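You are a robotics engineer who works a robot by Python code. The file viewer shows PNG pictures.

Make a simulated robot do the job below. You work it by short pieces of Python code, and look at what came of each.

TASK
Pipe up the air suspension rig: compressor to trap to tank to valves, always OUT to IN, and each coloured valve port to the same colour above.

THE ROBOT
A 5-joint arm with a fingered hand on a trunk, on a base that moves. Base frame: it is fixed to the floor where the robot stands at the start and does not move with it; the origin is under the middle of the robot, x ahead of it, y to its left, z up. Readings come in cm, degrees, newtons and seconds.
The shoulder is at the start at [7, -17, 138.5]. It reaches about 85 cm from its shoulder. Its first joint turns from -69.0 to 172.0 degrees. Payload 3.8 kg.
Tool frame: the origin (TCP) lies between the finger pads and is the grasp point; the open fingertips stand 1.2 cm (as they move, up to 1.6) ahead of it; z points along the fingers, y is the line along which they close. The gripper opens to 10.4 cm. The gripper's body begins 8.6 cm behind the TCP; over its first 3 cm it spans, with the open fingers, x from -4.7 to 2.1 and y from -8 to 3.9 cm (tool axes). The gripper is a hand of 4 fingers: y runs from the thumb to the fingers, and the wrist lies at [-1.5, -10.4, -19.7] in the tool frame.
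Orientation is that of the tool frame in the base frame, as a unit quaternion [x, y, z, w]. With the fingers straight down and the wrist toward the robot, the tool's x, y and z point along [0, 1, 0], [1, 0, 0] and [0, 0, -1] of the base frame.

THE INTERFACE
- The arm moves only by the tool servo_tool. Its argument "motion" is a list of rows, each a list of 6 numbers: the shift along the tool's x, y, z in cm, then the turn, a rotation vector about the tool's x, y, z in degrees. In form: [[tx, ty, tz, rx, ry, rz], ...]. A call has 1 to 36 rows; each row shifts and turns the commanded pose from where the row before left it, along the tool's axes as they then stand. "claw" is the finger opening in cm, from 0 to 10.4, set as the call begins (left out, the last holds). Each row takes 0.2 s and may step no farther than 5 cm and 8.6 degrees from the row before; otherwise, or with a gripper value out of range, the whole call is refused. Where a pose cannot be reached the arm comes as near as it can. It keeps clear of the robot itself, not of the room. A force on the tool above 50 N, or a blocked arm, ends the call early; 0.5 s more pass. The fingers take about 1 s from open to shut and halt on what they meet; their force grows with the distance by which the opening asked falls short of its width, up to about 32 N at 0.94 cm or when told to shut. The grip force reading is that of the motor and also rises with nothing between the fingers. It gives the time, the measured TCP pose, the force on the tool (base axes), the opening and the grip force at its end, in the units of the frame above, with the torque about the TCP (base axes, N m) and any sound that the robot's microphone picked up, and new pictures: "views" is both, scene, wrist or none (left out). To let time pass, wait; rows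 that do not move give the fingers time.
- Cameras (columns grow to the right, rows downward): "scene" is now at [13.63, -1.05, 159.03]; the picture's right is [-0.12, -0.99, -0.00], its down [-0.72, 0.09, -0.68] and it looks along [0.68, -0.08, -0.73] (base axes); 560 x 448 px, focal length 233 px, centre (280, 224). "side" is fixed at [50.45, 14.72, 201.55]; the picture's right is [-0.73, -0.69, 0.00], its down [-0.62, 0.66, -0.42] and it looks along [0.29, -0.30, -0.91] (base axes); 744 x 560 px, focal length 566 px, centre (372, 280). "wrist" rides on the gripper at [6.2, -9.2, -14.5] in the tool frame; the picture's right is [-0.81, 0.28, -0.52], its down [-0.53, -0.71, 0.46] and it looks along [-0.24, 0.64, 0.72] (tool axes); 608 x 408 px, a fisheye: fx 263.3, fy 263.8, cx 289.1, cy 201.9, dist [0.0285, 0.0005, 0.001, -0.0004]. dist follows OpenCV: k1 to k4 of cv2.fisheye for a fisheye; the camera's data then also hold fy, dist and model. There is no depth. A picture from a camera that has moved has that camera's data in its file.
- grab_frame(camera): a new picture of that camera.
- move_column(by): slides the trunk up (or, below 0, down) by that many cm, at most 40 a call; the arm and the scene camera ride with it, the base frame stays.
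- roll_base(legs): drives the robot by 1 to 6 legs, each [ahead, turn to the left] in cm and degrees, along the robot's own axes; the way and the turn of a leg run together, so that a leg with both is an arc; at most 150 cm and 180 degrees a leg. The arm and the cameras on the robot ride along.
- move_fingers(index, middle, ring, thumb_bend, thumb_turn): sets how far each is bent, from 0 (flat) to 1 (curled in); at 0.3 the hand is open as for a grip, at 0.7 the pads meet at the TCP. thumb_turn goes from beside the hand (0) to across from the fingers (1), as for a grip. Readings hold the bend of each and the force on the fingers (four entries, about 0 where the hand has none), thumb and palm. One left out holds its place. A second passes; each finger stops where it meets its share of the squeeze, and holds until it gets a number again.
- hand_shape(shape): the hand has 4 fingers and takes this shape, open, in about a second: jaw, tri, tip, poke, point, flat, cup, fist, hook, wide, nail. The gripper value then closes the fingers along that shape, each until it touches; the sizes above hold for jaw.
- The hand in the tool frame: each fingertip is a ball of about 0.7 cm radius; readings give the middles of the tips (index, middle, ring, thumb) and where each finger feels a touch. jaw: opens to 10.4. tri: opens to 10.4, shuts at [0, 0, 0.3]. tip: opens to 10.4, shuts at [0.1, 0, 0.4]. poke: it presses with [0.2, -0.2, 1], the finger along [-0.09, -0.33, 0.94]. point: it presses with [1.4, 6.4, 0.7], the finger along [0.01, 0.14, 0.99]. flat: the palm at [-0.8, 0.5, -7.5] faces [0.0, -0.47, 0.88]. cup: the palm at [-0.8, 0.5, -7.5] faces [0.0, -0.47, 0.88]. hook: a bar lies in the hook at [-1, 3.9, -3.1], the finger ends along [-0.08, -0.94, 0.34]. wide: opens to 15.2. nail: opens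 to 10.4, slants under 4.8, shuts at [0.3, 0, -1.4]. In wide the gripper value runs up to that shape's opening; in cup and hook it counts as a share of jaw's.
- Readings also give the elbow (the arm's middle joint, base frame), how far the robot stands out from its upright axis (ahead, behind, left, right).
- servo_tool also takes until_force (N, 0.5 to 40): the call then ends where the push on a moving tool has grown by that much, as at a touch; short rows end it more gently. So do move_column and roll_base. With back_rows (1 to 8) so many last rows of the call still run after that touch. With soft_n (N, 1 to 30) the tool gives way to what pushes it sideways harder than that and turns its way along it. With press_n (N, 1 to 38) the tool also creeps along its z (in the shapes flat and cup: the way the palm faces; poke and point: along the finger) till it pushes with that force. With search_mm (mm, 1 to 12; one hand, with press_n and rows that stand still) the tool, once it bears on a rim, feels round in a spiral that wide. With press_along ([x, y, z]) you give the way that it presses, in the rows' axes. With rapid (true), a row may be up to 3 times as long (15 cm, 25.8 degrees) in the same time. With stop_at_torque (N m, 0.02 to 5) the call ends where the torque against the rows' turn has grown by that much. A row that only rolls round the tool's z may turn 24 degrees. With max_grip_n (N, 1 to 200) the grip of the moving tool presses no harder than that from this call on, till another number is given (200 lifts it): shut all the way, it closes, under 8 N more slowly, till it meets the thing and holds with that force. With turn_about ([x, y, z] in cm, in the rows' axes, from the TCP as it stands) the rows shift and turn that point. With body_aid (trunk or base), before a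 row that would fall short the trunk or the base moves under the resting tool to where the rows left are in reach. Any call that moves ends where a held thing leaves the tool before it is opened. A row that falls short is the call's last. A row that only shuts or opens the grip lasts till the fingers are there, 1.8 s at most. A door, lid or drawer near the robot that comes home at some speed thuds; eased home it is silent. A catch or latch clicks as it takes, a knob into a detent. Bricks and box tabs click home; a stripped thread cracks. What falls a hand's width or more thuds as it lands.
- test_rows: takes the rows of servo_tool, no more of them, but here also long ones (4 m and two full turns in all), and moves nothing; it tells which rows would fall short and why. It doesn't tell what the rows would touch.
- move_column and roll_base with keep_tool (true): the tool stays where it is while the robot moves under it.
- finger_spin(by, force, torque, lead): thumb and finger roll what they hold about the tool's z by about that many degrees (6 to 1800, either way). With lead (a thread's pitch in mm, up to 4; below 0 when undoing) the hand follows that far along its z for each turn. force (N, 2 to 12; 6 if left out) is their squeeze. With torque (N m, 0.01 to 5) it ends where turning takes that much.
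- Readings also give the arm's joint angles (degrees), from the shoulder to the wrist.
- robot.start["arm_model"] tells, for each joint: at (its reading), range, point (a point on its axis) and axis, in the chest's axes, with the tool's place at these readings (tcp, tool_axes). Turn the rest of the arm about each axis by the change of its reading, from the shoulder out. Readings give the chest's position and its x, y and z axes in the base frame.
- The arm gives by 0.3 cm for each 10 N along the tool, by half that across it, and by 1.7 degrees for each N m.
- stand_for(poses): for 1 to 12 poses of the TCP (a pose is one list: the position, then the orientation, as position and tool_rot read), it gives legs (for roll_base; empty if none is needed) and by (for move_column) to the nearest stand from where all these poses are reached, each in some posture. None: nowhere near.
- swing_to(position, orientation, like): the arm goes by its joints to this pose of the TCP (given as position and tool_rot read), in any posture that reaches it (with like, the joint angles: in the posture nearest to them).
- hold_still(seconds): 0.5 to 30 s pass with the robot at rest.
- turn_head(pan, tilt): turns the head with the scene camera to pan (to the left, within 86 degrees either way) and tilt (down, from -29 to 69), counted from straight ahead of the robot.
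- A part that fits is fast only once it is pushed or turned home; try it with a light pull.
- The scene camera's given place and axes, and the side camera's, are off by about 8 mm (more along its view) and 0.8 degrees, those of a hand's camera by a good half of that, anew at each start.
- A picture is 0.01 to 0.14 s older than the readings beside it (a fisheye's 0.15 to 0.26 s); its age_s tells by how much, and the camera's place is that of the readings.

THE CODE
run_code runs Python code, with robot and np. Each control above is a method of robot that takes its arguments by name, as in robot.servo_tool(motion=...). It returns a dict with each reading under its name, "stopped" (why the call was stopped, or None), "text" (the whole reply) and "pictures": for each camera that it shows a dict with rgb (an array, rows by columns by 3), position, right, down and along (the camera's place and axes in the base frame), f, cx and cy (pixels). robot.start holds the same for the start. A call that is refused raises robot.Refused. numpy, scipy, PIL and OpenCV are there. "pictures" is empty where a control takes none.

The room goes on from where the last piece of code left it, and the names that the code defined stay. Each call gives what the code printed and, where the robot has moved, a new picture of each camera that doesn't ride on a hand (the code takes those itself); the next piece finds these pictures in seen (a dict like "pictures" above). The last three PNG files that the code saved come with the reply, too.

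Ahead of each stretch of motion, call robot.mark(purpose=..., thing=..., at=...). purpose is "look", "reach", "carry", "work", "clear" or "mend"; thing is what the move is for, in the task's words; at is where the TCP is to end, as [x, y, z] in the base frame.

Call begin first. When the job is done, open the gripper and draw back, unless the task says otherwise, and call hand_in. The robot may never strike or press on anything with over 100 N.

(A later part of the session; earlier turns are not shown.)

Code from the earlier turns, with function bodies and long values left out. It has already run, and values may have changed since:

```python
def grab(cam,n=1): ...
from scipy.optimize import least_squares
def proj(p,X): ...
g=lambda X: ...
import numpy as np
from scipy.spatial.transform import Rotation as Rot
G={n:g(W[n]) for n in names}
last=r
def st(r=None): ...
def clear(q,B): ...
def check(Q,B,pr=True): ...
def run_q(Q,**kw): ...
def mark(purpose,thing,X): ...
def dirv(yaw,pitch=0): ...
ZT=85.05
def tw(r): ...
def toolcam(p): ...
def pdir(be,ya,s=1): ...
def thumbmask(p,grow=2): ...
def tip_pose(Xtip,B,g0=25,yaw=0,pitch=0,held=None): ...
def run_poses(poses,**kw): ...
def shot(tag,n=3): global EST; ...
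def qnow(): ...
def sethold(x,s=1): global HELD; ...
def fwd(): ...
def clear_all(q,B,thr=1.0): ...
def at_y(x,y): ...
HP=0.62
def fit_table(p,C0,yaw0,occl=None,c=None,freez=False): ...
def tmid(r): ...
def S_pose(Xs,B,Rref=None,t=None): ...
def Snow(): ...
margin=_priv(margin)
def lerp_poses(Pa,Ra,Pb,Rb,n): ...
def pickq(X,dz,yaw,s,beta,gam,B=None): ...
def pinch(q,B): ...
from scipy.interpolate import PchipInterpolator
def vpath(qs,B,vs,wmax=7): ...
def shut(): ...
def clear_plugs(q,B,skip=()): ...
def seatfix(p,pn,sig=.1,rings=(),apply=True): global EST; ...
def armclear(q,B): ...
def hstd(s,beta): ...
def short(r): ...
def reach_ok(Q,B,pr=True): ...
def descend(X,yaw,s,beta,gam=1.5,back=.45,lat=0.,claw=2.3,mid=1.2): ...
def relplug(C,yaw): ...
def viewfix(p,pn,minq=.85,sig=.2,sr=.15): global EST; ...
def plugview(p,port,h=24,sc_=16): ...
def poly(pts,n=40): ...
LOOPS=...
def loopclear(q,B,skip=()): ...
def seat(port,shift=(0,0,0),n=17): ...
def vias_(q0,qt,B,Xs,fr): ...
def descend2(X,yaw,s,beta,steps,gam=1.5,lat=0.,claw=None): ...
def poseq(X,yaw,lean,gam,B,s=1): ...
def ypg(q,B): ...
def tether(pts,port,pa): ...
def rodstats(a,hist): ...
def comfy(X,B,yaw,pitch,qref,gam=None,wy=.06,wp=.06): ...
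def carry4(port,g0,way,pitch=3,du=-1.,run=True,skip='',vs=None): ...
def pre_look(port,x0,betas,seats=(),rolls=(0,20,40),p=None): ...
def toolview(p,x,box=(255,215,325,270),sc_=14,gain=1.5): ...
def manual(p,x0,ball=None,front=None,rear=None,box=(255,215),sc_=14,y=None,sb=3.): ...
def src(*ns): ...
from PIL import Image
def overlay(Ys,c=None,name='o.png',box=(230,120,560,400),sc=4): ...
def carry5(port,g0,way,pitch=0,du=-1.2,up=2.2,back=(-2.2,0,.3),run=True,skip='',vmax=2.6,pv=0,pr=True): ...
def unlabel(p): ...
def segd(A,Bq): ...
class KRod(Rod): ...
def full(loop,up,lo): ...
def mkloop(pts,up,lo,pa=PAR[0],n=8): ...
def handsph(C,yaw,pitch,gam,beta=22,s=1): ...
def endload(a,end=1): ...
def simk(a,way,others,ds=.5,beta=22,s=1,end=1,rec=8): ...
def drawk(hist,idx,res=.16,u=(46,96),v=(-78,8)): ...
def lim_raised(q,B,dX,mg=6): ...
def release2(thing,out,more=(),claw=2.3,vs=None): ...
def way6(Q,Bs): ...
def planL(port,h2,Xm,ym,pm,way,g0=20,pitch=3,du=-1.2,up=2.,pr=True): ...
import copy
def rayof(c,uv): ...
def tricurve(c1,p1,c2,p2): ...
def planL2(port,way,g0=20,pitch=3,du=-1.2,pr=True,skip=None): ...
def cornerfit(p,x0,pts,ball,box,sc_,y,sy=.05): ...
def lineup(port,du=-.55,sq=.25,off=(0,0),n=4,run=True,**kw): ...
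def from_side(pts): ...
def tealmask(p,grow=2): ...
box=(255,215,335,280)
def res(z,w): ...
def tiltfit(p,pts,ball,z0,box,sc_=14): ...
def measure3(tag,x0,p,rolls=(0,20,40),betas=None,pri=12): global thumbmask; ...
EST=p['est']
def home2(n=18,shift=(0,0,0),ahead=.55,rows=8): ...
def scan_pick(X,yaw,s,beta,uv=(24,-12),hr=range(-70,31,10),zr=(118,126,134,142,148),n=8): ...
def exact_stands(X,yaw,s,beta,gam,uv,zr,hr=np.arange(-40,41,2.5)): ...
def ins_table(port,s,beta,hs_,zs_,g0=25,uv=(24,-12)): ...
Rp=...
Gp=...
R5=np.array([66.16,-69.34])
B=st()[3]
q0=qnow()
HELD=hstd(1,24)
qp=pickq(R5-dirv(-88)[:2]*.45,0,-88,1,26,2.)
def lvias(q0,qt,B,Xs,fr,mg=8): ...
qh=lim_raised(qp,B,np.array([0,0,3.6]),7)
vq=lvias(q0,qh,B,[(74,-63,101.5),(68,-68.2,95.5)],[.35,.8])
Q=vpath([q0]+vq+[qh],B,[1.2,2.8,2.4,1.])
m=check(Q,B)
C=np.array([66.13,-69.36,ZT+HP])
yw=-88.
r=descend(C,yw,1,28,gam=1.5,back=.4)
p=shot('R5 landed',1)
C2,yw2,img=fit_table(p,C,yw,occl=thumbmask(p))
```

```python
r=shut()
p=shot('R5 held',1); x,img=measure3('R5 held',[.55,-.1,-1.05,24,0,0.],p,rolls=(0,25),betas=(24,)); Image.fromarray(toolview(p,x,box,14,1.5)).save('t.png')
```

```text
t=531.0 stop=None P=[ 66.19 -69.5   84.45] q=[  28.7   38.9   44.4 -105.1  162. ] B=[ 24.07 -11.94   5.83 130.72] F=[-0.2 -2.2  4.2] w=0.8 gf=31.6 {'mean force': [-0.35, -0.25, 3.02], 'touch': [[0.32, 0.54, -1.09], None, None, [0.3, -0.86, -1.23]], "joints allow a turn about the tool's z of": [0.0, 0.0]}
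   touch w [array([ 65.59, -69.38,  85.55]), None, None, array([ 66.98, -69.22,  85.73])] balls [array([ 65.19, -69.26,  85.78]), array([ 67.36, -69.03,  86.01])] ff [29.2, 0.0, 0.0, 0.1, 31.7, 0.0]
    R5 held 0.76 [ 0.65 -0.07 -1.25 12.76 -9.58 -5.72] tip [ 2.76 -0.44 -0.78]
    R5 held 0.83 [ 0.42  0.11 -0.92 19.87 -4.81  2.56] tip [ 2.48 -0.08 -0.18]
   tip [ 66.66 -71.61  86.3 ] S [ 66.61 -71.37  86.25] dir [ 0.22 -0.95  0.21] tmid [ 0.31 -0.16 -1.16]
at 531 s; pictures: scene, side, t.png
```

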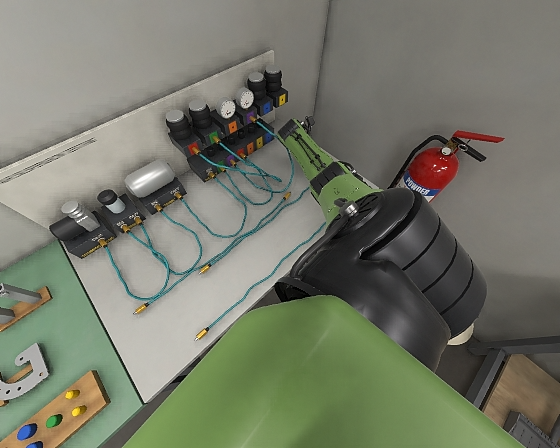

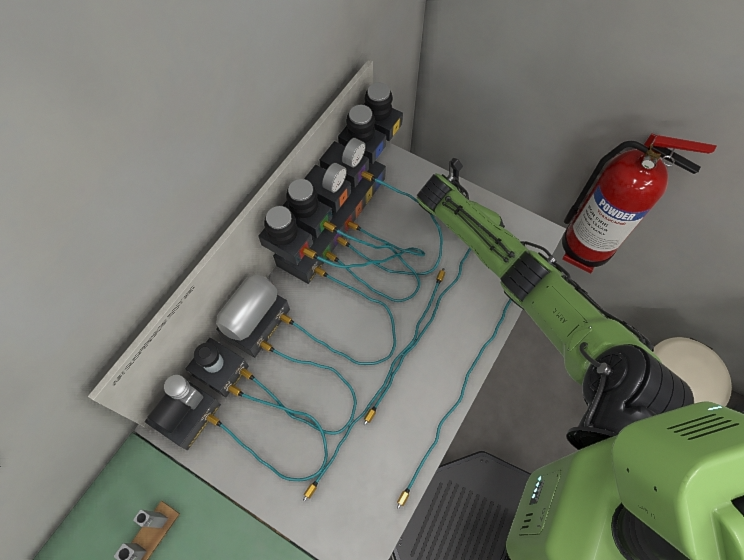

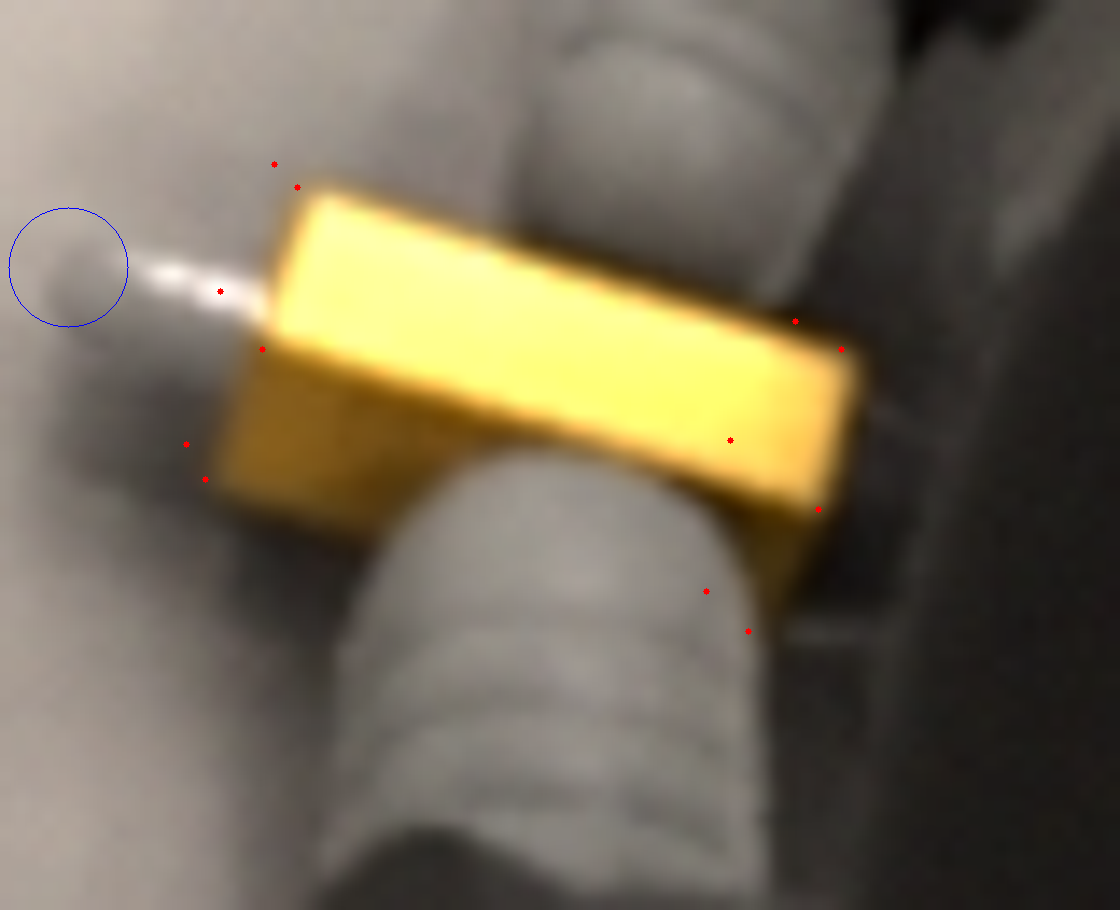

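```python
x=cornerfit(p,[.5,-.15,-1.05,24,0,0],[(315,180),(268,338),(212,485),(862,358),(825,510),(775,630)],(100,285),box,14,-.15,sy=.03); sethold(x,1); print(EST[0]+EST[1]@x[:3],EST[1]@HELD['d'])
class Stat:
    def __init__(s,X): s.X=np.array(X)
def simfree(a,way,statics,ds=.5,beta=22,s=1,end=1):
    a=copy.deepcopy(a); a.others=[Stat(Y) for Y in statics]
    W_=np.array(way,float); W_[:,3]=np.degrees(np.unwrap(np.radians(W_[:,3]))); t=np.r_[0,np.cumsum(np.linalg.norm(np.diff(W_,axis=0)*[1,1,1,.15,.15,.1],axis=1)+1e-6)]; f=PchipInterpolator(t,W_); hist=[]
    Ws=f(np.linspace(0,t[-1],int(t[-1]/ds)+2))[1:]
    for w in list(Ws)+[Ws[-1]]*3:
        ya,pi_=np.radians(w[3:5]); a.clamp(end,w[:3],[np.cos(ya)*np.cos(pi_),np.sin(ya)*np.cos(pi_),np.sin(pi_)]); a.spheres=handsph(w[:3],w[3],w[4],w[5],beta,s); a.step(14)
        hist.append((w,a.X.copy(),[o.X for o in a.others],a.th,endload(a,end),a.spheres))
    return a,hist
def planC(port,way,g0=15,pitch=3,du=-1.2,up=1.8,pr=True,vs=None):
    B2=st()[3]; qm=qnow(); o=tip_pose(G[port]+[du,0,0],B2,g0,0,pitch); oe=tip_pose(G[port]+[1,0,0],B2,o['gam'],0,pitch)
    print('   gam',round(o['gam'],1),'lean',round(np.degrees(np.arcsin(o['R'][0,2])),1),o['q'].round(0),'home',oe['q'].round(0),clear_all(oe['q'],B2,1.),clear_plugs(oe['q'],B2))
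    vq=([lim_raised(qm,B2,np.array([0,0,up]),5)] if up else [])+[comfy(X_,B2,y_,p_,qm+(o['q']-qm)*f) for X_,y_,p_,f in way]
    Q2=vpath([qm]+vq+[o['q']],B2,vs or ([.6,1.3] if up else [1.2])+[2.5]*(len(way)-2)+[1.8,1.2,.5]); W6=way6([qm]+Q2,[B2]*(len(Q2)+1))
    if pr:
        for i in list(range(0,len(Q2),2))+[len(Q2)-1]: print(W6[i+1].round(0),Q2[i].round(0),clear(Q2[i],B2),loopclear(Q2[i],B2,skip=port[1])[:3],clear_plugs(Q2[i],B2)[:2])
    print('   rows',len(Q2),'margin',round(min(margin(q) for q in Q2),1),min(clear(q,B2) for q in Q2)); return Q2,W6
x[3]=21; sethold(x,1)
wayO=[((68,-67,95),-68,18,.2),((73.5,-60,101),-35,22,.42),((80,-52.8,100),-8,18,.62),((84,-53.6,93),0,12,.8),((86.8,-55.1,88.7),0,7,.94)]
Q2,W6=planC('lO',wayO,pitch=6)
h5=KRod((64.9,-15.82),(66.16,-69.34),2400,15,.28); h5.GJ=0
a,hist=simfree(h5,W6[::2]+[W6[-1]+[2.2,0,0,0,-6,0]],[LOOPS['G'][::2],LOOPS['P'][::2],LOOPS['R'][::2]],beta=21); print(a.end(0))
Image.fromarray(drawk(hist,np.linspace(10,len(hist)-1,9).astype(int))).save('o.png'); print([round(h[4][1]) for h in hist[::6]])
```

```text
cornerfit [ 0.53 -0.15 -1.39 24.5  -1.49 56.58] cost 3.2 sd [0.02 0.03 0.05 1.5  1.03 1.93]
[ 66.25 -69.35  85.92] [ 0.09 -1.   -0.  ]
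   gam 11.3 lean 26.9 [ 28.  29.  61. -68.  99.] home [ 34.  28.  52. -64.  96.] [(2, 9, 0.56), (9, 9, 0.66), (17, 13, 0.12)] (-0.05, 'lR', [0.2, -3.8, -2.2])
[ 66. -69.  87. -85.   4.   2.] [  28.   39.   46. -107.  162.] (0.9, 2, 0) (0.5, 'P', 16) (5.75, 'uP')
[ 67. -70.  88. -84.   5.   3.] [  27.   40.   50. -109.  161.] (2.71, 2, 0) (1.9, 'P', 16) (6.11, 'uP')
[ 68. -71.  91. -78.  11.   5.] [  21.   43.   62. -108.  162.] (4.69, 7, 0) (4.1, 'P', 16) (7.95, 'uP')
[ 67. -71.  93. -68.  17.   6.] [  11.   46.   77. -107.  162.] (6.15, 7, 0) (6.3, 'P', 15) (11.22, 'uP')
[ 68. -68.  95. -57.  22.   7.] [   1.   48.   93. -106.  162.] (7.78, 7, 0) (6.6, 'P', 9) (15.46, 'uP')
[ 70. -65.  97. -51.  24.  10.] [   1.   48.  100. -105.  160.] (10.03, 7, 0) (3.9, 'P', 9) (13.63, 'uP')
[ 73. -61. 100. -42.  24.  10.] [   3.   48.  107. -105.  154.] (12.73, 7, 0) (4.1, 'P', 9) (10.97, 'uP')
[ 75. -59. 101. -28.  20.   7.] [   5.   47.  109. -103.  140.] (14.18, 7, 0) (4.0, 'P', 31) (9.39, 'uP')
[ 78. -55. 100. -16.  18.   7.] [  8.  42. 108. -97. 128.] (12.84, 9, 11) (2.0, 'P', 22) (7.73, 'uP')
[ 82. -52. 100.  -5.  18.   7.] [ 10.  38. 106. -90. 117.] (10.16, 9, 11) (1.1, 'P', 25) (4.69, 'uP')
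[ 83. -53.  96.  -1.  14.   7.] [ 13.  36.  96. -83. 111.] (8.51, 9, 11) (-0.3, 'P', 29) (3.87, 'uP')
[ 85. -54.  92.   0.  11.   8.] [ 15.  34.  87. -78. 107.] (6.25, 7, 0) (0.8, 'P', 0) (3.7, 'uP')
[ 86. -55.  90.   0.   8.   9.] [ 20.  32.  77. -74. 103.] (3.85, 2, 0) (0.4, 'P', 13) (2.27, 'lR')
[ 88. -55.  88.  -0.   6.  10.] [ 25.  30.  67. -70. 100.] (2.01, 2, 0) (1.0, 'R', 34) (0.77, 'lR')
[ 89. -55.  87.   0.   6.  11.] [ 28.  29.  61. -68.  99.] (1.13, 2, 0) (0.1, 'R', 9) (0.25, 'lR')
[ 89. -55.  87.   0.   6.  11.] [ 28.  29.  61. -68.  99.] (1.13, 2, 0) (0.1, 'R', 9) (0.25, 'lR')
   rows 29 margin 6.1 (0.9, 2, 0)
(array([ 62.6, -19.3,  85.4]), 97)
[-63, 109, 109, 125, 136, 150, 166, 184, 202, 207, 206, 200, 195, 85, 97, 116, 33, 42, 87]
at 531 s; pictures: o.png
```

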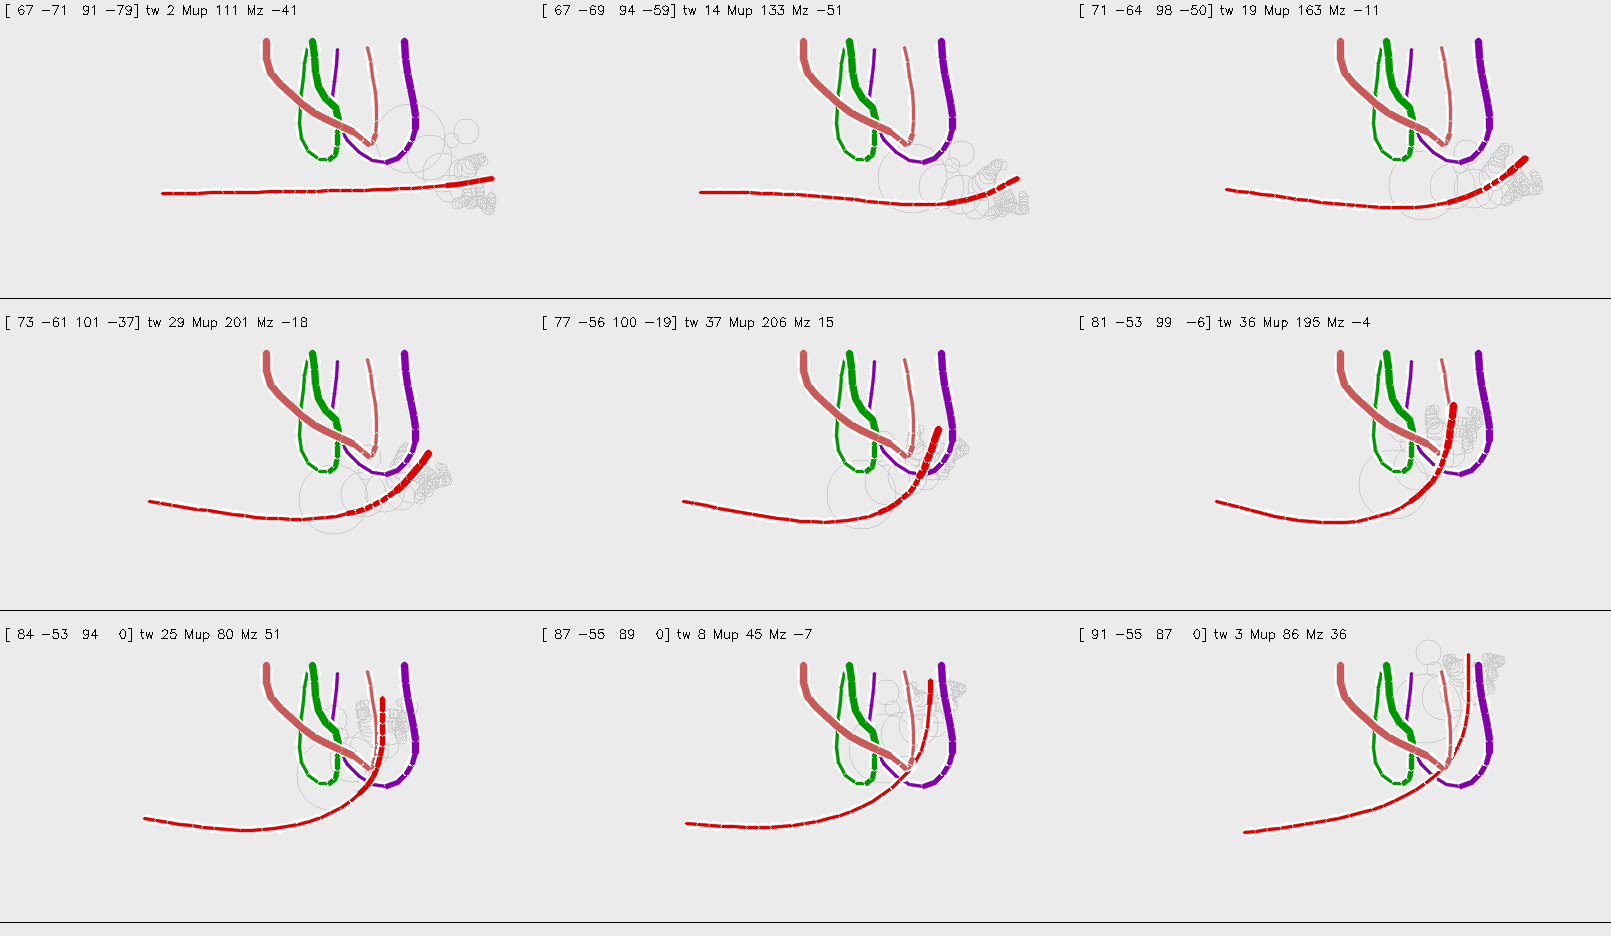

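```python
x=at_y(x,-.08); x[3]=21; sethold(x,1)
Q2,W6=planC('lO',wayO,pitch=6.5,pr=False); B=st()[3]; assert reach_ok(Q2,B)
mark('carry','hose to the orange valve port',G['lO']-[3.3,0,1.4])
r=run_q(Q2+[Q2[-1]]); tw(r); print(g(r['wrist_torque']),r['fingertips'])
p=shot('lO pre',2); Image.fromarray(np.clip(p['rgb']*1.3,0,255).astype(np.uint8)).resize((1216,816),Image.LANCZOS).save('w.png')
x1,img=measure3('lO pre',x,p,rolls=(0,20,40),betas=(12,22)); Image.fromarray(toolview(p,x1,box,14,1.7)).save('t.png')
```

```text
gam 11.2 lean 27.4 [ 28.  29.  62. -67.  99.] home [ 34.  28.  53. -64.  97.] [(2, 9, 0.56), (9, 9, 0.68), (17, 13, 0.27)] (-0.02, 'lR', [0.2, -3.8, -2.2])
   rows 29 margin 6.1 (0.89, 2, 0)
t=537.3 stop=None P=[ 88.92 -54.94  85.82] q=[ 27.5  29.3  62.1 -67.6  98.9] B=[ 24.12 -11.99   5.85 130.71] F=[-0.2 -0.4 -0.3] w=0.74 gf=15.1 {'touch': [[0.3, 0.4, -1.02], None, None, [0.29, -0.85, -1.19]], "joints allow a turn about the tool's z of": [20.0, -10.0]}
   err [-0.21  0.05 -0.17] [-0.09  0.16  0.06]
   touch w [array([ 88.72, -55.54,  86.77]), None, None, array([ 88.64, -54.34,  87.15])] balls [array([ 88.59, -56.18,  86.98]), array([ 88.57, -53.91,  87.51])] ff [12.1, 0.0, 0.0, 0.0, 11.8, 0.0]
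[ 0.02  0.01 -0.02] [[0.34, 0.99, -1.37], [-0.97, -0.14, -5.9], [-2.68, -0.3, -6.62], [0.35, -1.34, -1.46]]
    lO pre 1.23 [ 0.58 -0.12 -1.03  8.56  3.16 -0.84] tip [ 2.74 -0.   -0.71]
    lO pre 1.23 [ 0.6  -0.15 -1.06  8.19  2.62 59.47] tip [ 2.77 -0.05 -0.75]
    lO pre 1.26 [ 0.56 -0.11 -1.02  9.81  3.91 -0.84] tip [ 2.71  0.04 -0.65]
    lO pre 1.27 [ 0.6  -0.14 -1.06  7.6   2.63 -0.53] tip [ 2.77 -0.04 -0.77]
   tip [ 91.15 -55.27  87.73] S [ 90.91 -55.24  87.65] dir [ 0.95 -0.12  0.3 ] tmid [ 0.29 -0.22 -1.1 ]
at 537 s; pictures: scene, side, w.png, t.png
```

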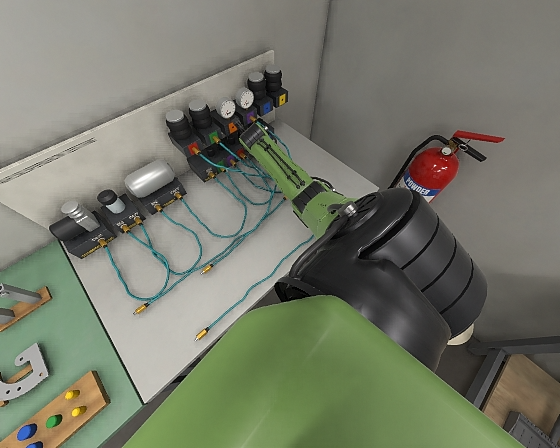

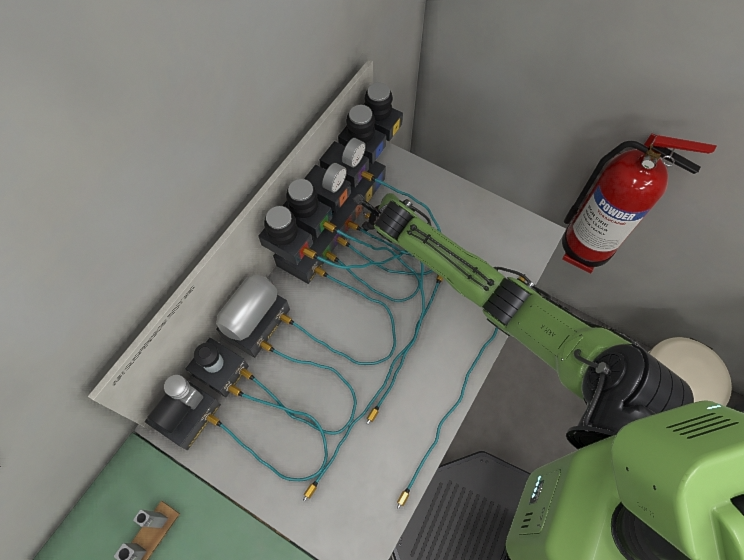

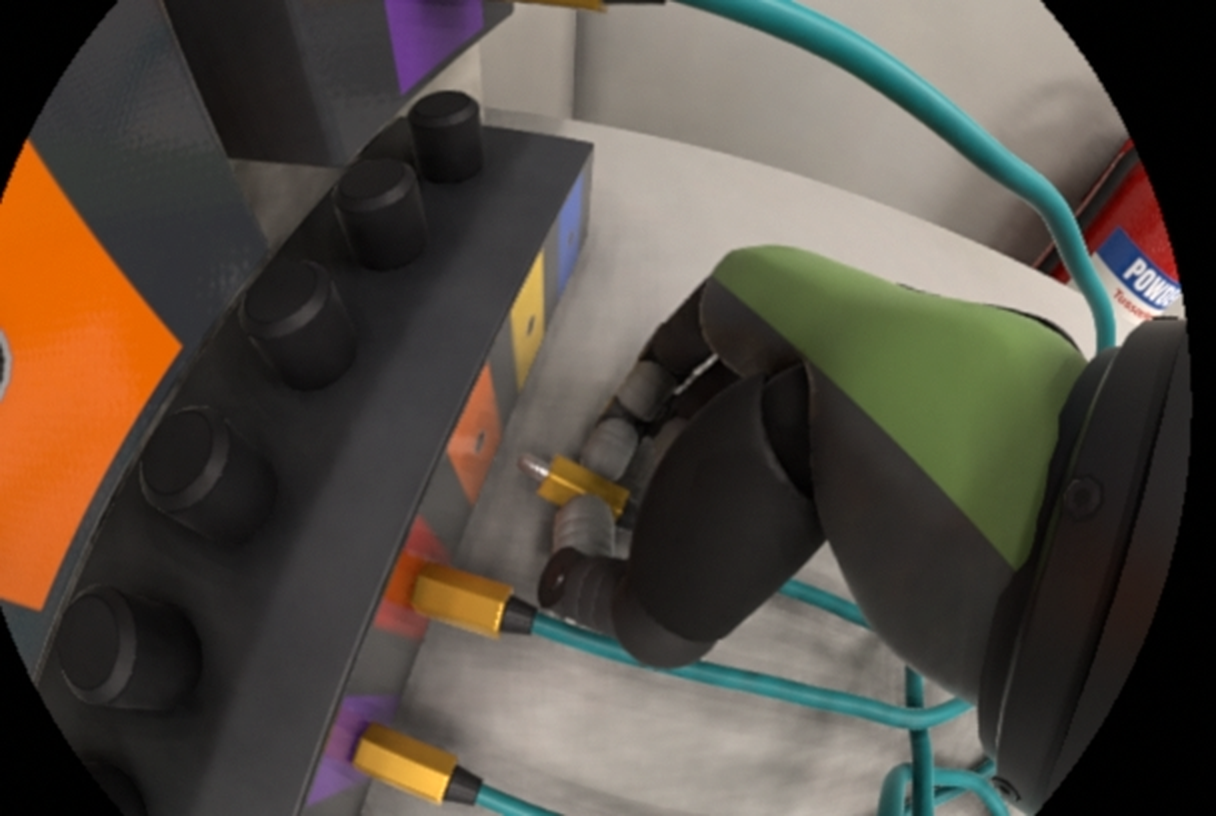

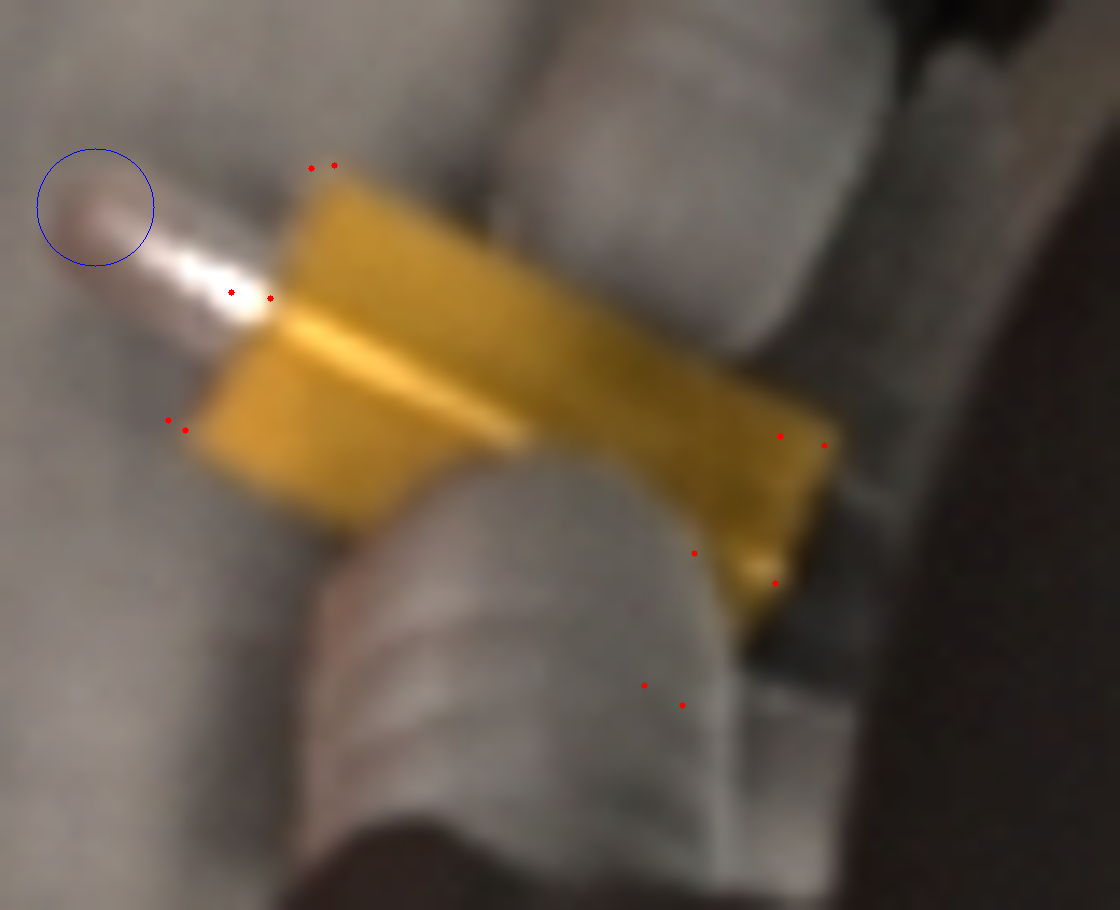

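```python
x=cornerfit(p,[.55,-.17,-1.1,12,3,0],[(330,165),(275,310),(188,440),(842,430),(785,580)],(105,225),box,14,-.17,sy=.03); sethold(x,1)
EST=p['est']; viewfix(p,['lO','lY','lB'],minq=.7); ims=seatfix(unlabel(p),['lR','lP'],sig=.08)
print('S',Snow()-G['lO'],'C',EST[0]+EST[1]@HELD['C']-G['lO'],'dir',EST[1]@HELD['d'],EST[0]-st()[0])
Image.fromarray(np.hstack([toolview(p,x,box,10,1.6)[:640],plugview(p,'lO',h=40,sc_=8)])).save('t.png')
sd_=grab('side',4); overlay([[Snow(),Snow()-EST[1]@HELD['d']*.75,G['lR']-[1.2,0,0],G['lO'],G['uO']]],box=(335,185,385,235),sc=16)
```

```text
cornerfit [ 0.54 -0.17 -1.18 18.17  6.53 55.2 ] cost 0.7 sd [0.02 0.03 0.05 1.65 1.17 2.13]
   viewfix ['lO', 'lY'] [-0.03  0.28  0.11 -0.03 -0.    0.01] sd [0.03 0.05 0.09] rms px 0.1
   seat lR [-0.02  0.02 -0.01] roll -13 cost 1.96
   seat lP [-0.13  0.17  0.01] roll 58 cost 1.67
   seatfix [ 0.09 -0.08 -0.08]
S [-1.41  0.12 -0.12] C [-3.31  0.4  -0.37] dir [ 0.98 -0.14  0.13] [0.18 0.25 0.09]
at 537 s; pictures: t.png, o.png
```

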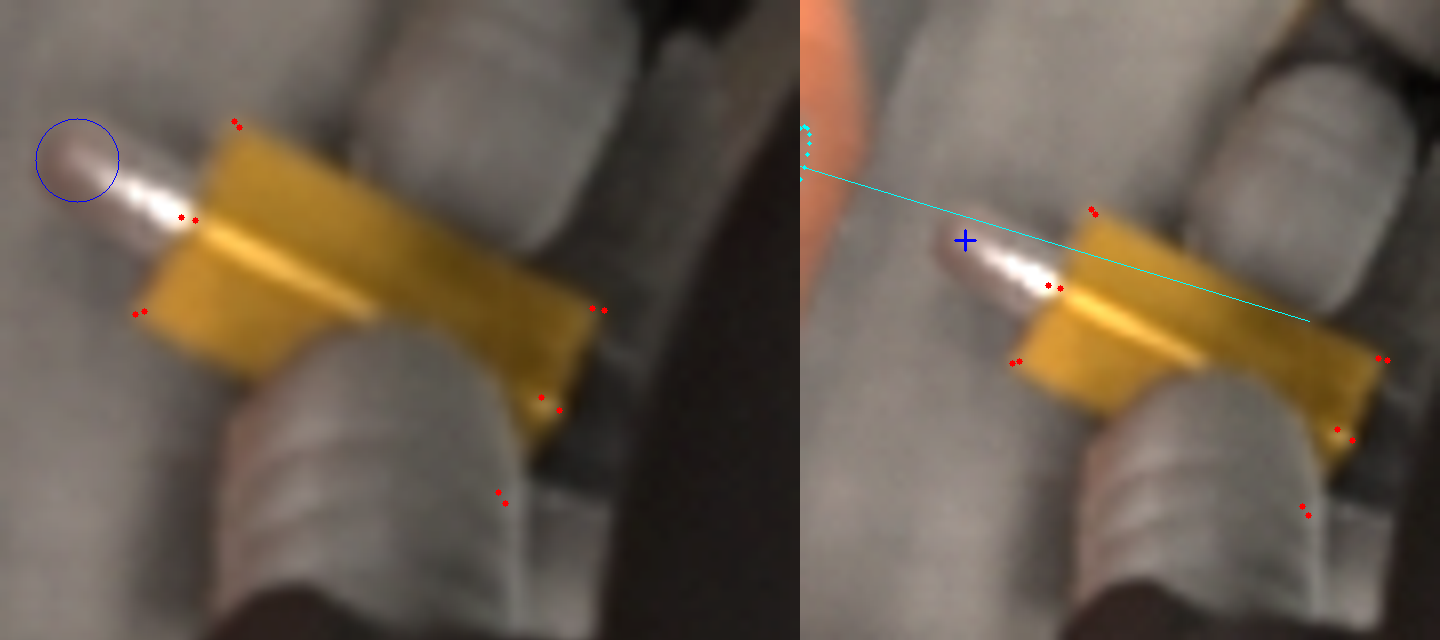

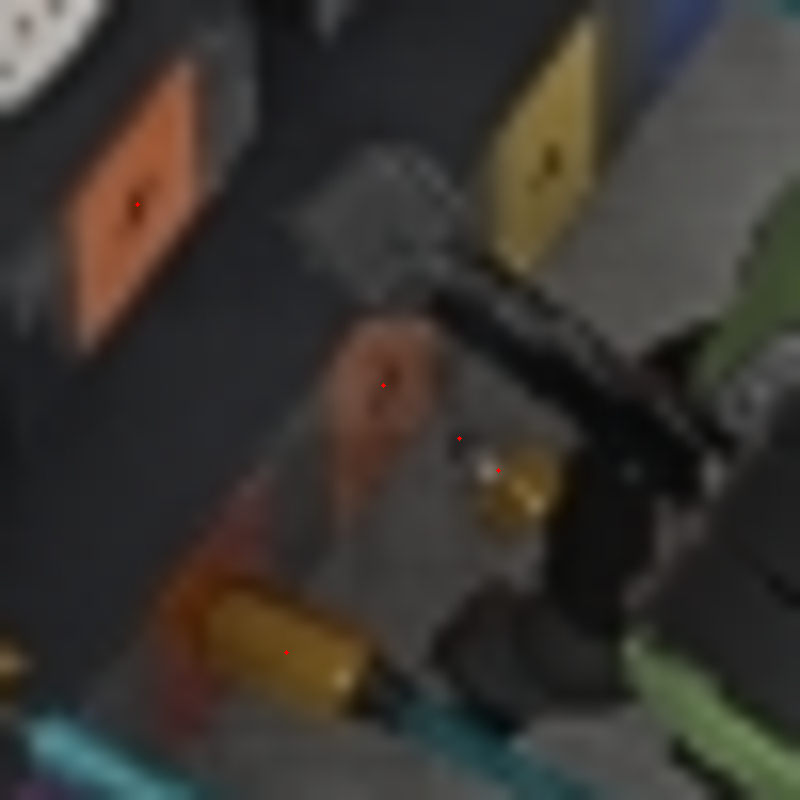

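```python
def setbeta(p,x,be):
    """same picture of the plug, other tilt: refit the rest from the projected ball and centre"""
    c=toolcam(p); s=HELD['s']; d=pdir(x[3],x[4],s); u1=proj(c,x[:3]+d*1.94); u0=proj(c,x[:3])
    so=least_squares(lambda z:np.r_[proj(c,np.array([z[0],x[1],z[1]])+pdir(be,z[2],s)*1.94)-u1,proj(c,np.array([z[0],x[1],z[1]]))-u0],[x[0],x[2],x[4]]); z=so.x
    return np.array([z[0],x[1],z[1],be,z[2],x[5]])
x=setbeta(p,x,16.5); sethold(x,1); print(x,Snow()-G['lO'],EST[1]@HELD['d'])
def enter2(port,rv=(0,0,0),off=(0,0),du_al=-.5,last_du=.3):
    B=st()[3]; Sa=Snow(); Ra=EST[1].copy(); T=G[port]+[0,off[0],off[1]]; d0=Sa-T; assert d0[0]<du_al-.1 and np.linalg.norm(d0[1:])<1.,d0
    ax=np.radians(rv); way=[(T+np.r_[d0[0]+(du_al-d0[0])*a,d0[1:]*(1-w)],w) for a,w in ((.3,.5),(.65,.9),(1,1))]+[(T+[u_,0,0],1) for u_ in np.arange(du_al+.12,last_du,.12)]
    ps=[S_pose(X,B,Rot.from_rotvec(ax*w).as_matrix()@Ra) for X,w in way]; assert all(np.linalg.norm(o['x'])<6 for o in ps); o=ps[-1]
    print('   clear',clear_all(o['q'],B,.8),clear_plugs(o['q'],B),'dir',o['R']@HELD['d'],'lean',np.degrees(np.arcsin(o['R'][0,2])).round(1),'gam',np.degrees(np.arcsin(-o['R'][2,1])).round(1))
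    assert clear(o['q'],B)[0]>0
    r=run_poses([(o['P'],o['R']) for o in ps],until_force=2); tw(r); print('   S-port',Snow()-G[port]); return r
mark('work','plug into the orange valve port',EST[0]+[2.3,-.2,.4])
r=enter2('lO',rv=(0,0,3))
p=shot('lO in',2); Image.fromarray(np.clip(p['rgb']*1.4,0,255).astype(np.uint8)).resize((1216,816),Image.LANCZOS).save('w.png')
ims=seatfix(unlabel(p),['lR','lP'],sig=.1); print('S',Snow()-G['lO'],'dir',EST[1]@HELD['d'],EST[0]-st()[0])
Image.fromarray(toolview(p,x,box,14,1.7)).save('t.png')
```

```text
[ 0.54 -0.17 -1.18 16.5   5.52 55.2 ] [-1.42  0.14 -0.06] [ 0.98 -0.13  0.16]
   clear [] (-0.04, 'lR', [0.2, -3.8, -2.2]) dir [ 0.98 -0.08  0.16] lean 26.6 gam 10.9
t=539.6 stop=stopped in row 9: the force on the tool changed by as much as was asked; the commanded pose now lies on the row's line, as far along as the tool got P=[ 90.48 -55.07  86.01] q=[ 30.6  28.9  57.2 -64.1  94.8] B=[ 23.98 -12.06   5.85 130.66] F=[ 0.4 -0.6 -0.1] w=0.8 gf=19.2 {'touch': [[0.27, 0.51, -1.07], None, None, [0.02, -0.87, -1.04]], "joints allow a turn about the tool's z of": [40.0, 0.0], 'stopped in row 9': "the force on the tool changed by as much as was asked; the commanded pose now lies on the row's line, as far along as the tool got"}
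   err [-0.24 -0.13  0.04] [-0.36 -0.01  0.03]
   touch w [array([ 90.26, -55.78,  86.97]), None, None, array([ 89.99, -54.41,  87.09])] balls [array([ 90.13, -56.32,  87.17]), array([ 89.91, -54.07,  87.62])] ff [17.9, 0.0, 0.0, 0.0, 16.7, 0.1]
   S-port [-0.02 -0.12  0.04]
   seat lR [-0.09 -0.18  0.  ] roll 44 cost 1.78
   seat lP [-0.19 -0.09 -0.05] roll -3 cost 2.0
   seatfix [ 0.14  0.13 -0.05]
S [ 0.13  0.04 -0.03] dir [ 0.98 -0.08  0.16] [ 0.15  0.15 -0.07]
at 540 s; pictures: scene, side, w.png, t.png
```

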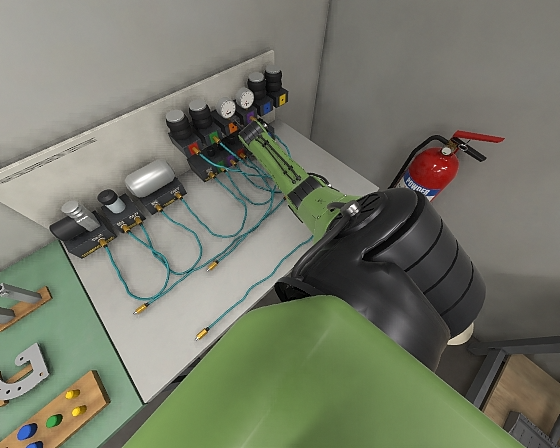

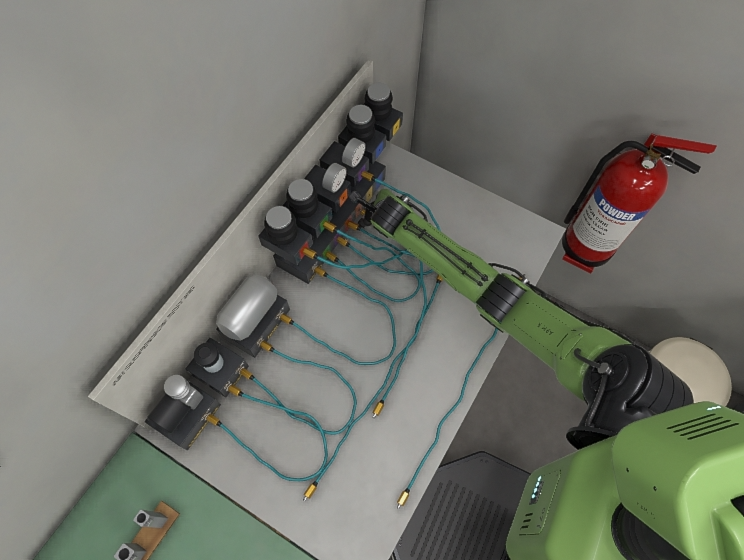

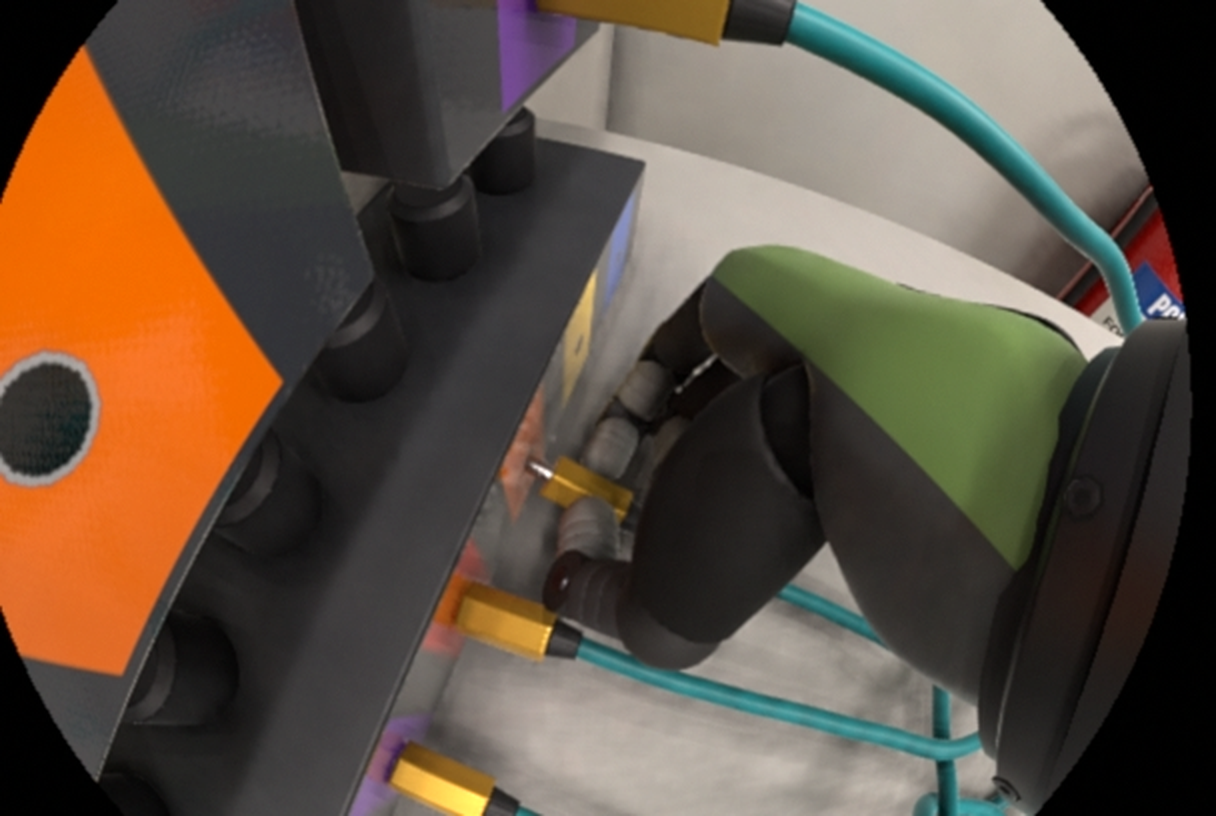

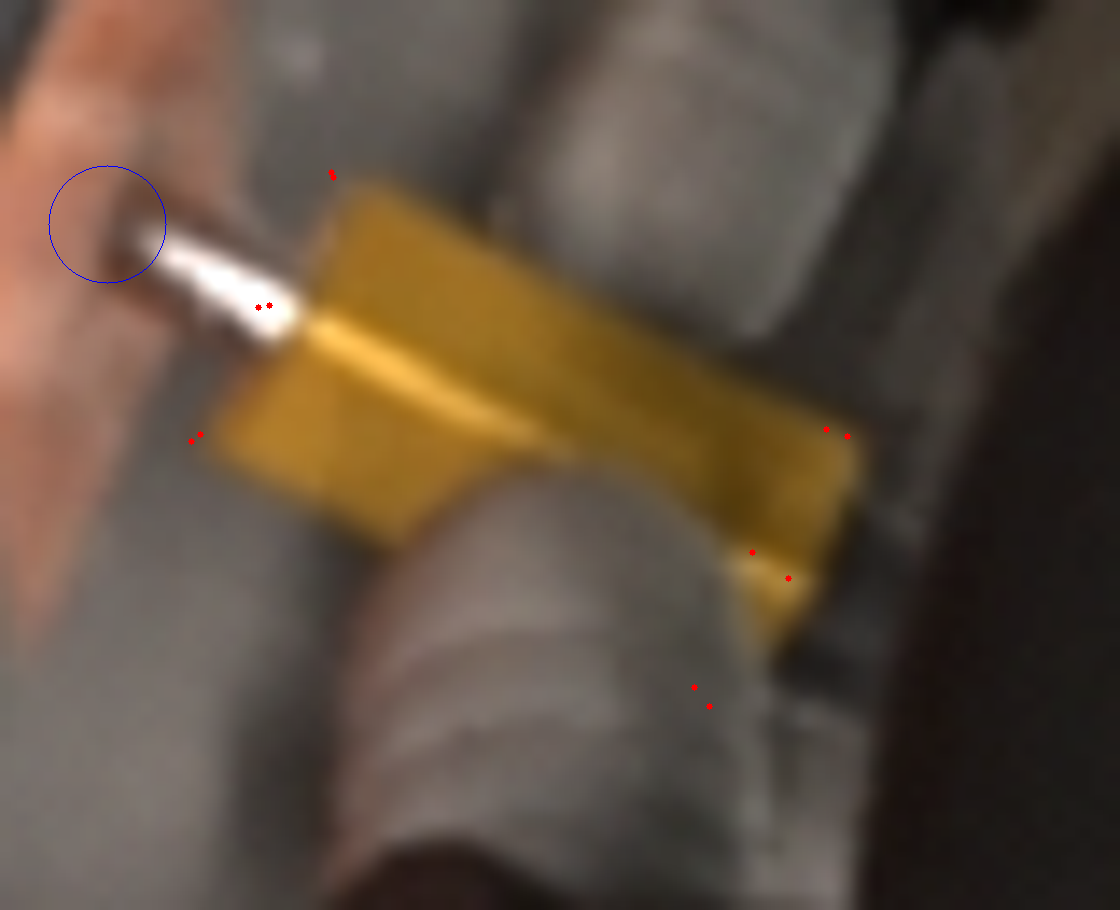

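```python
x=cornerfit(p,x,[(365,172),(300,315),(208,440),(868,440),(812,588)],(135,240),box,14,-.18,sy=.03); sethold(x,1)
Cw=EST[0]+EST[1]@HELD['C']-G['lO']; print('S',Snow()-G['lO'],'C',Cw,'dir',EST[1]@HELD['d'],'pinch',EST[0]+EST[1]@tmid(last)-G['lO'])
dv,dz=-Cw[1]*1.05,-Cw[2]*1.15+.08; print(dv,dz); assert abs(dv)<.4 and 0<dz<.75
B=st()[3]; o=S_pose(Snow()+[.3,dv,dz],B); P1=o['P']-[.3,0,0]
r=run_poses([EST]+lerp_poses(*EST,P1,o['R'],5)+[(P1,o['R'])],press_n=4,press_along=fwd(),max_grip_n=13); tw(r)
p=shot('lO in',2); ims=seatfix(unlabel(p),['lR','lP'],sig=.1); Image.fromarray(toolview(p,x,box,14,1.7)).save('t.png'); print('pinch',EST[0]+EST[1]@tmid(last)-G['lO'])
```

```text
cornerfit [ 0.44 -0.18 -1.24 18.28  7.25 55.91] cost 2.3 sd [0.02 0.03 0.05 1.65 1.17 2.13]
S [ 0.02 -0.01 -0.09] C [-1.89  0.19 -0.34] dir [ 0.99 -0.1   0.13] pinch [-2.07  0.24 -0.63]
-0.2016367801211505 0.4685857394778938
t=541.4 stop=None P=[ 90.49 -55.31  86.04] q=[ 31.3  28.9  56.3 -64.1  94.4] B=[ 23.93 -12.02   5.83 130.74] F=[-4.5  1.5 -0.8] w=0.81 gf=13.4 {'touch': [[0.18, 0.56, -1.04], None, None, [0.41, -0.78, -1.16]], "joints allow a turn about the tool's z of": [30.0, 0.0]}
   err [-0.14 -0.2  -0.37] [-0.28  0.46 -0.07]
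   touch w [array([ 90.22, -56.06,  86.93]), None, None, array([ 90.31, -54.78,  87.38])] balls [array([ 90.31, -56.53,  87.22]), array([ 89.94, -54.31,  87.66])] ff [10.2, 0.1, 0.1, 0.0, 12.4, 0.0]
   seat lR [-0.12 -0.2  -0.  ] roll 44 cost 1.62
   seat lP [-0.2  -0.14 -0.06] roll -3 cost 1.89
   seatfix [ 0.15  0.17 -0.01]
pinch [-1.9  -0.03 -0.44]
at 541 s; pictures: scene, side, t.png
```

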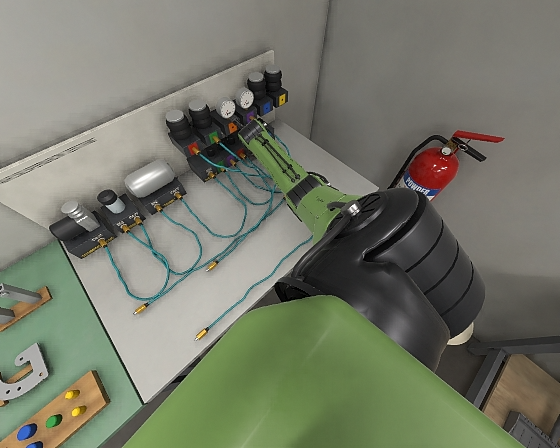

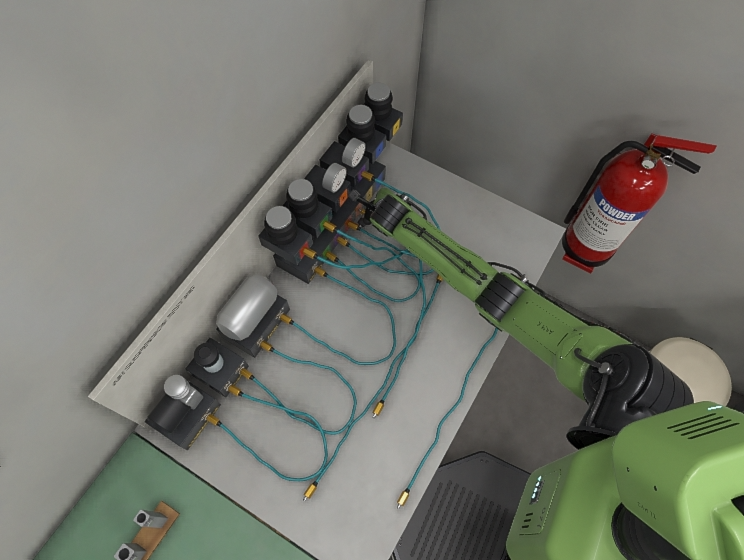

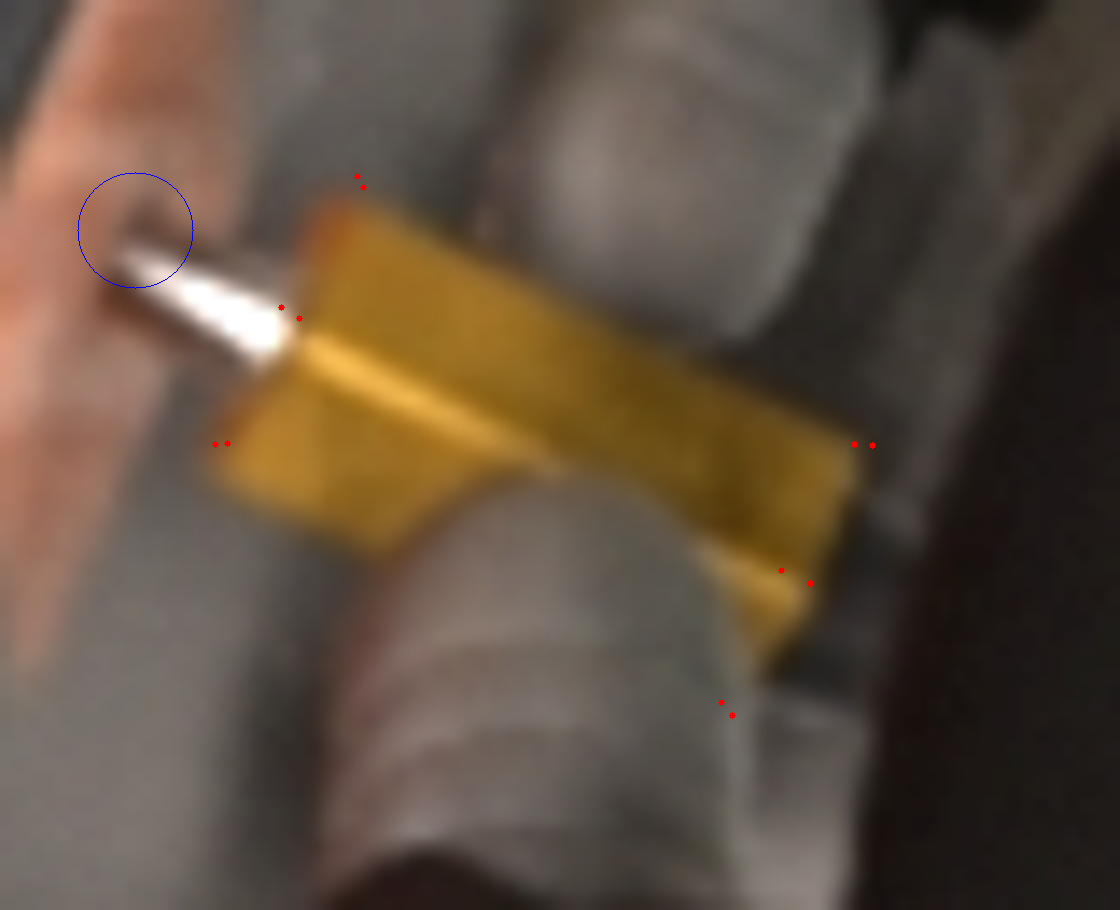

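```python
x=cornerfit(p,x,[(355,195),(297,335),(205,460),(862,455),(808,603),(315,205)],(125,262),box,14,-.15,sy=.03); sethold(x,1)
print('S',Snow()-G['lO'],'C',EST[0]+EST[1]@HELD['C']-G['lO'],'dir',EST[1]@HELD['d'])
B=st()[3]; o=S_pose(Snow()+[.3,0,.45],B); P1=o['P']-[.3,0,0]; print(o['x'])
r=run_poses(lerp_poses(*EST,P1,o['R'],4)+[(P1,o['R'])],press_n=3,press_along=fwd()); tw(r)
p=shot('lO in',2); ims=seatfix(unlabel(p),['lR','lP'],sig=.1); Image.fromarray(toolview(p,x,box,14,1.7)).save('t.png'); print('pinch',EST[0]+EST[1]@tmid(last)-G['lO'])
```

```text
cornerfit [ 0.4  -0.15 -1.02 10.06  0.97 60.23] cost 3.9 sd [0.02 0.03 0.05 1.76 1.27 1.95]
S [ 0.08 -0.03  0.08] C [-1.78  0.02 -0.46] dir [ 0.96 -0.02  0.28]
[ 0.41 -0.    0.02]
t=542.0 stop=None P=[ 90.48 -55.27  86.09] q=[ 31.2  28.9  56.6 -64.4  94.4] B=[ 23.94 -12.06   5.83 130.74] F=[-3.7  0.6 -2.3] w=0.8 gf=13.2 {'touch': [[0.39, 0.46, -0.91], None, None, [0.31, -0.82, -1.08]], 'out of reach, approached as far as the arm can': "row 2 (row 2: the arm can't take that pose from this posture; short by 0.0 cm and 0.0 degrees)", "joints allow a turn about the tool's z of": [40.0, 0.0]}
   err [-0.19 -0.17 -0.39] [-0.45  0.05 -0.02]
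   touch w [array([ 90.45, -55.9 ,  86.98]), None, None, array([ 90.24, -54.67,  87.33])] balls [array([ 90.3 , -56.48,  87.27]), array([ 89.93, -54.26,  87.71])] ff [10.9, 0.0, 0.1, 0.0, 10.9, 0.1]
   seat lR [-0.13 -0.26 -0.  ] roll 44 cost 1.75
   seat lP [-0.22 -0.14 -0.06] roll -3 cost 1.88
   seatfix [ 0.17  0.2  -0.06]
pinch [-1.8   0.09 -0.5 ]
at 542 s; pictures: scene, side, t.png
```

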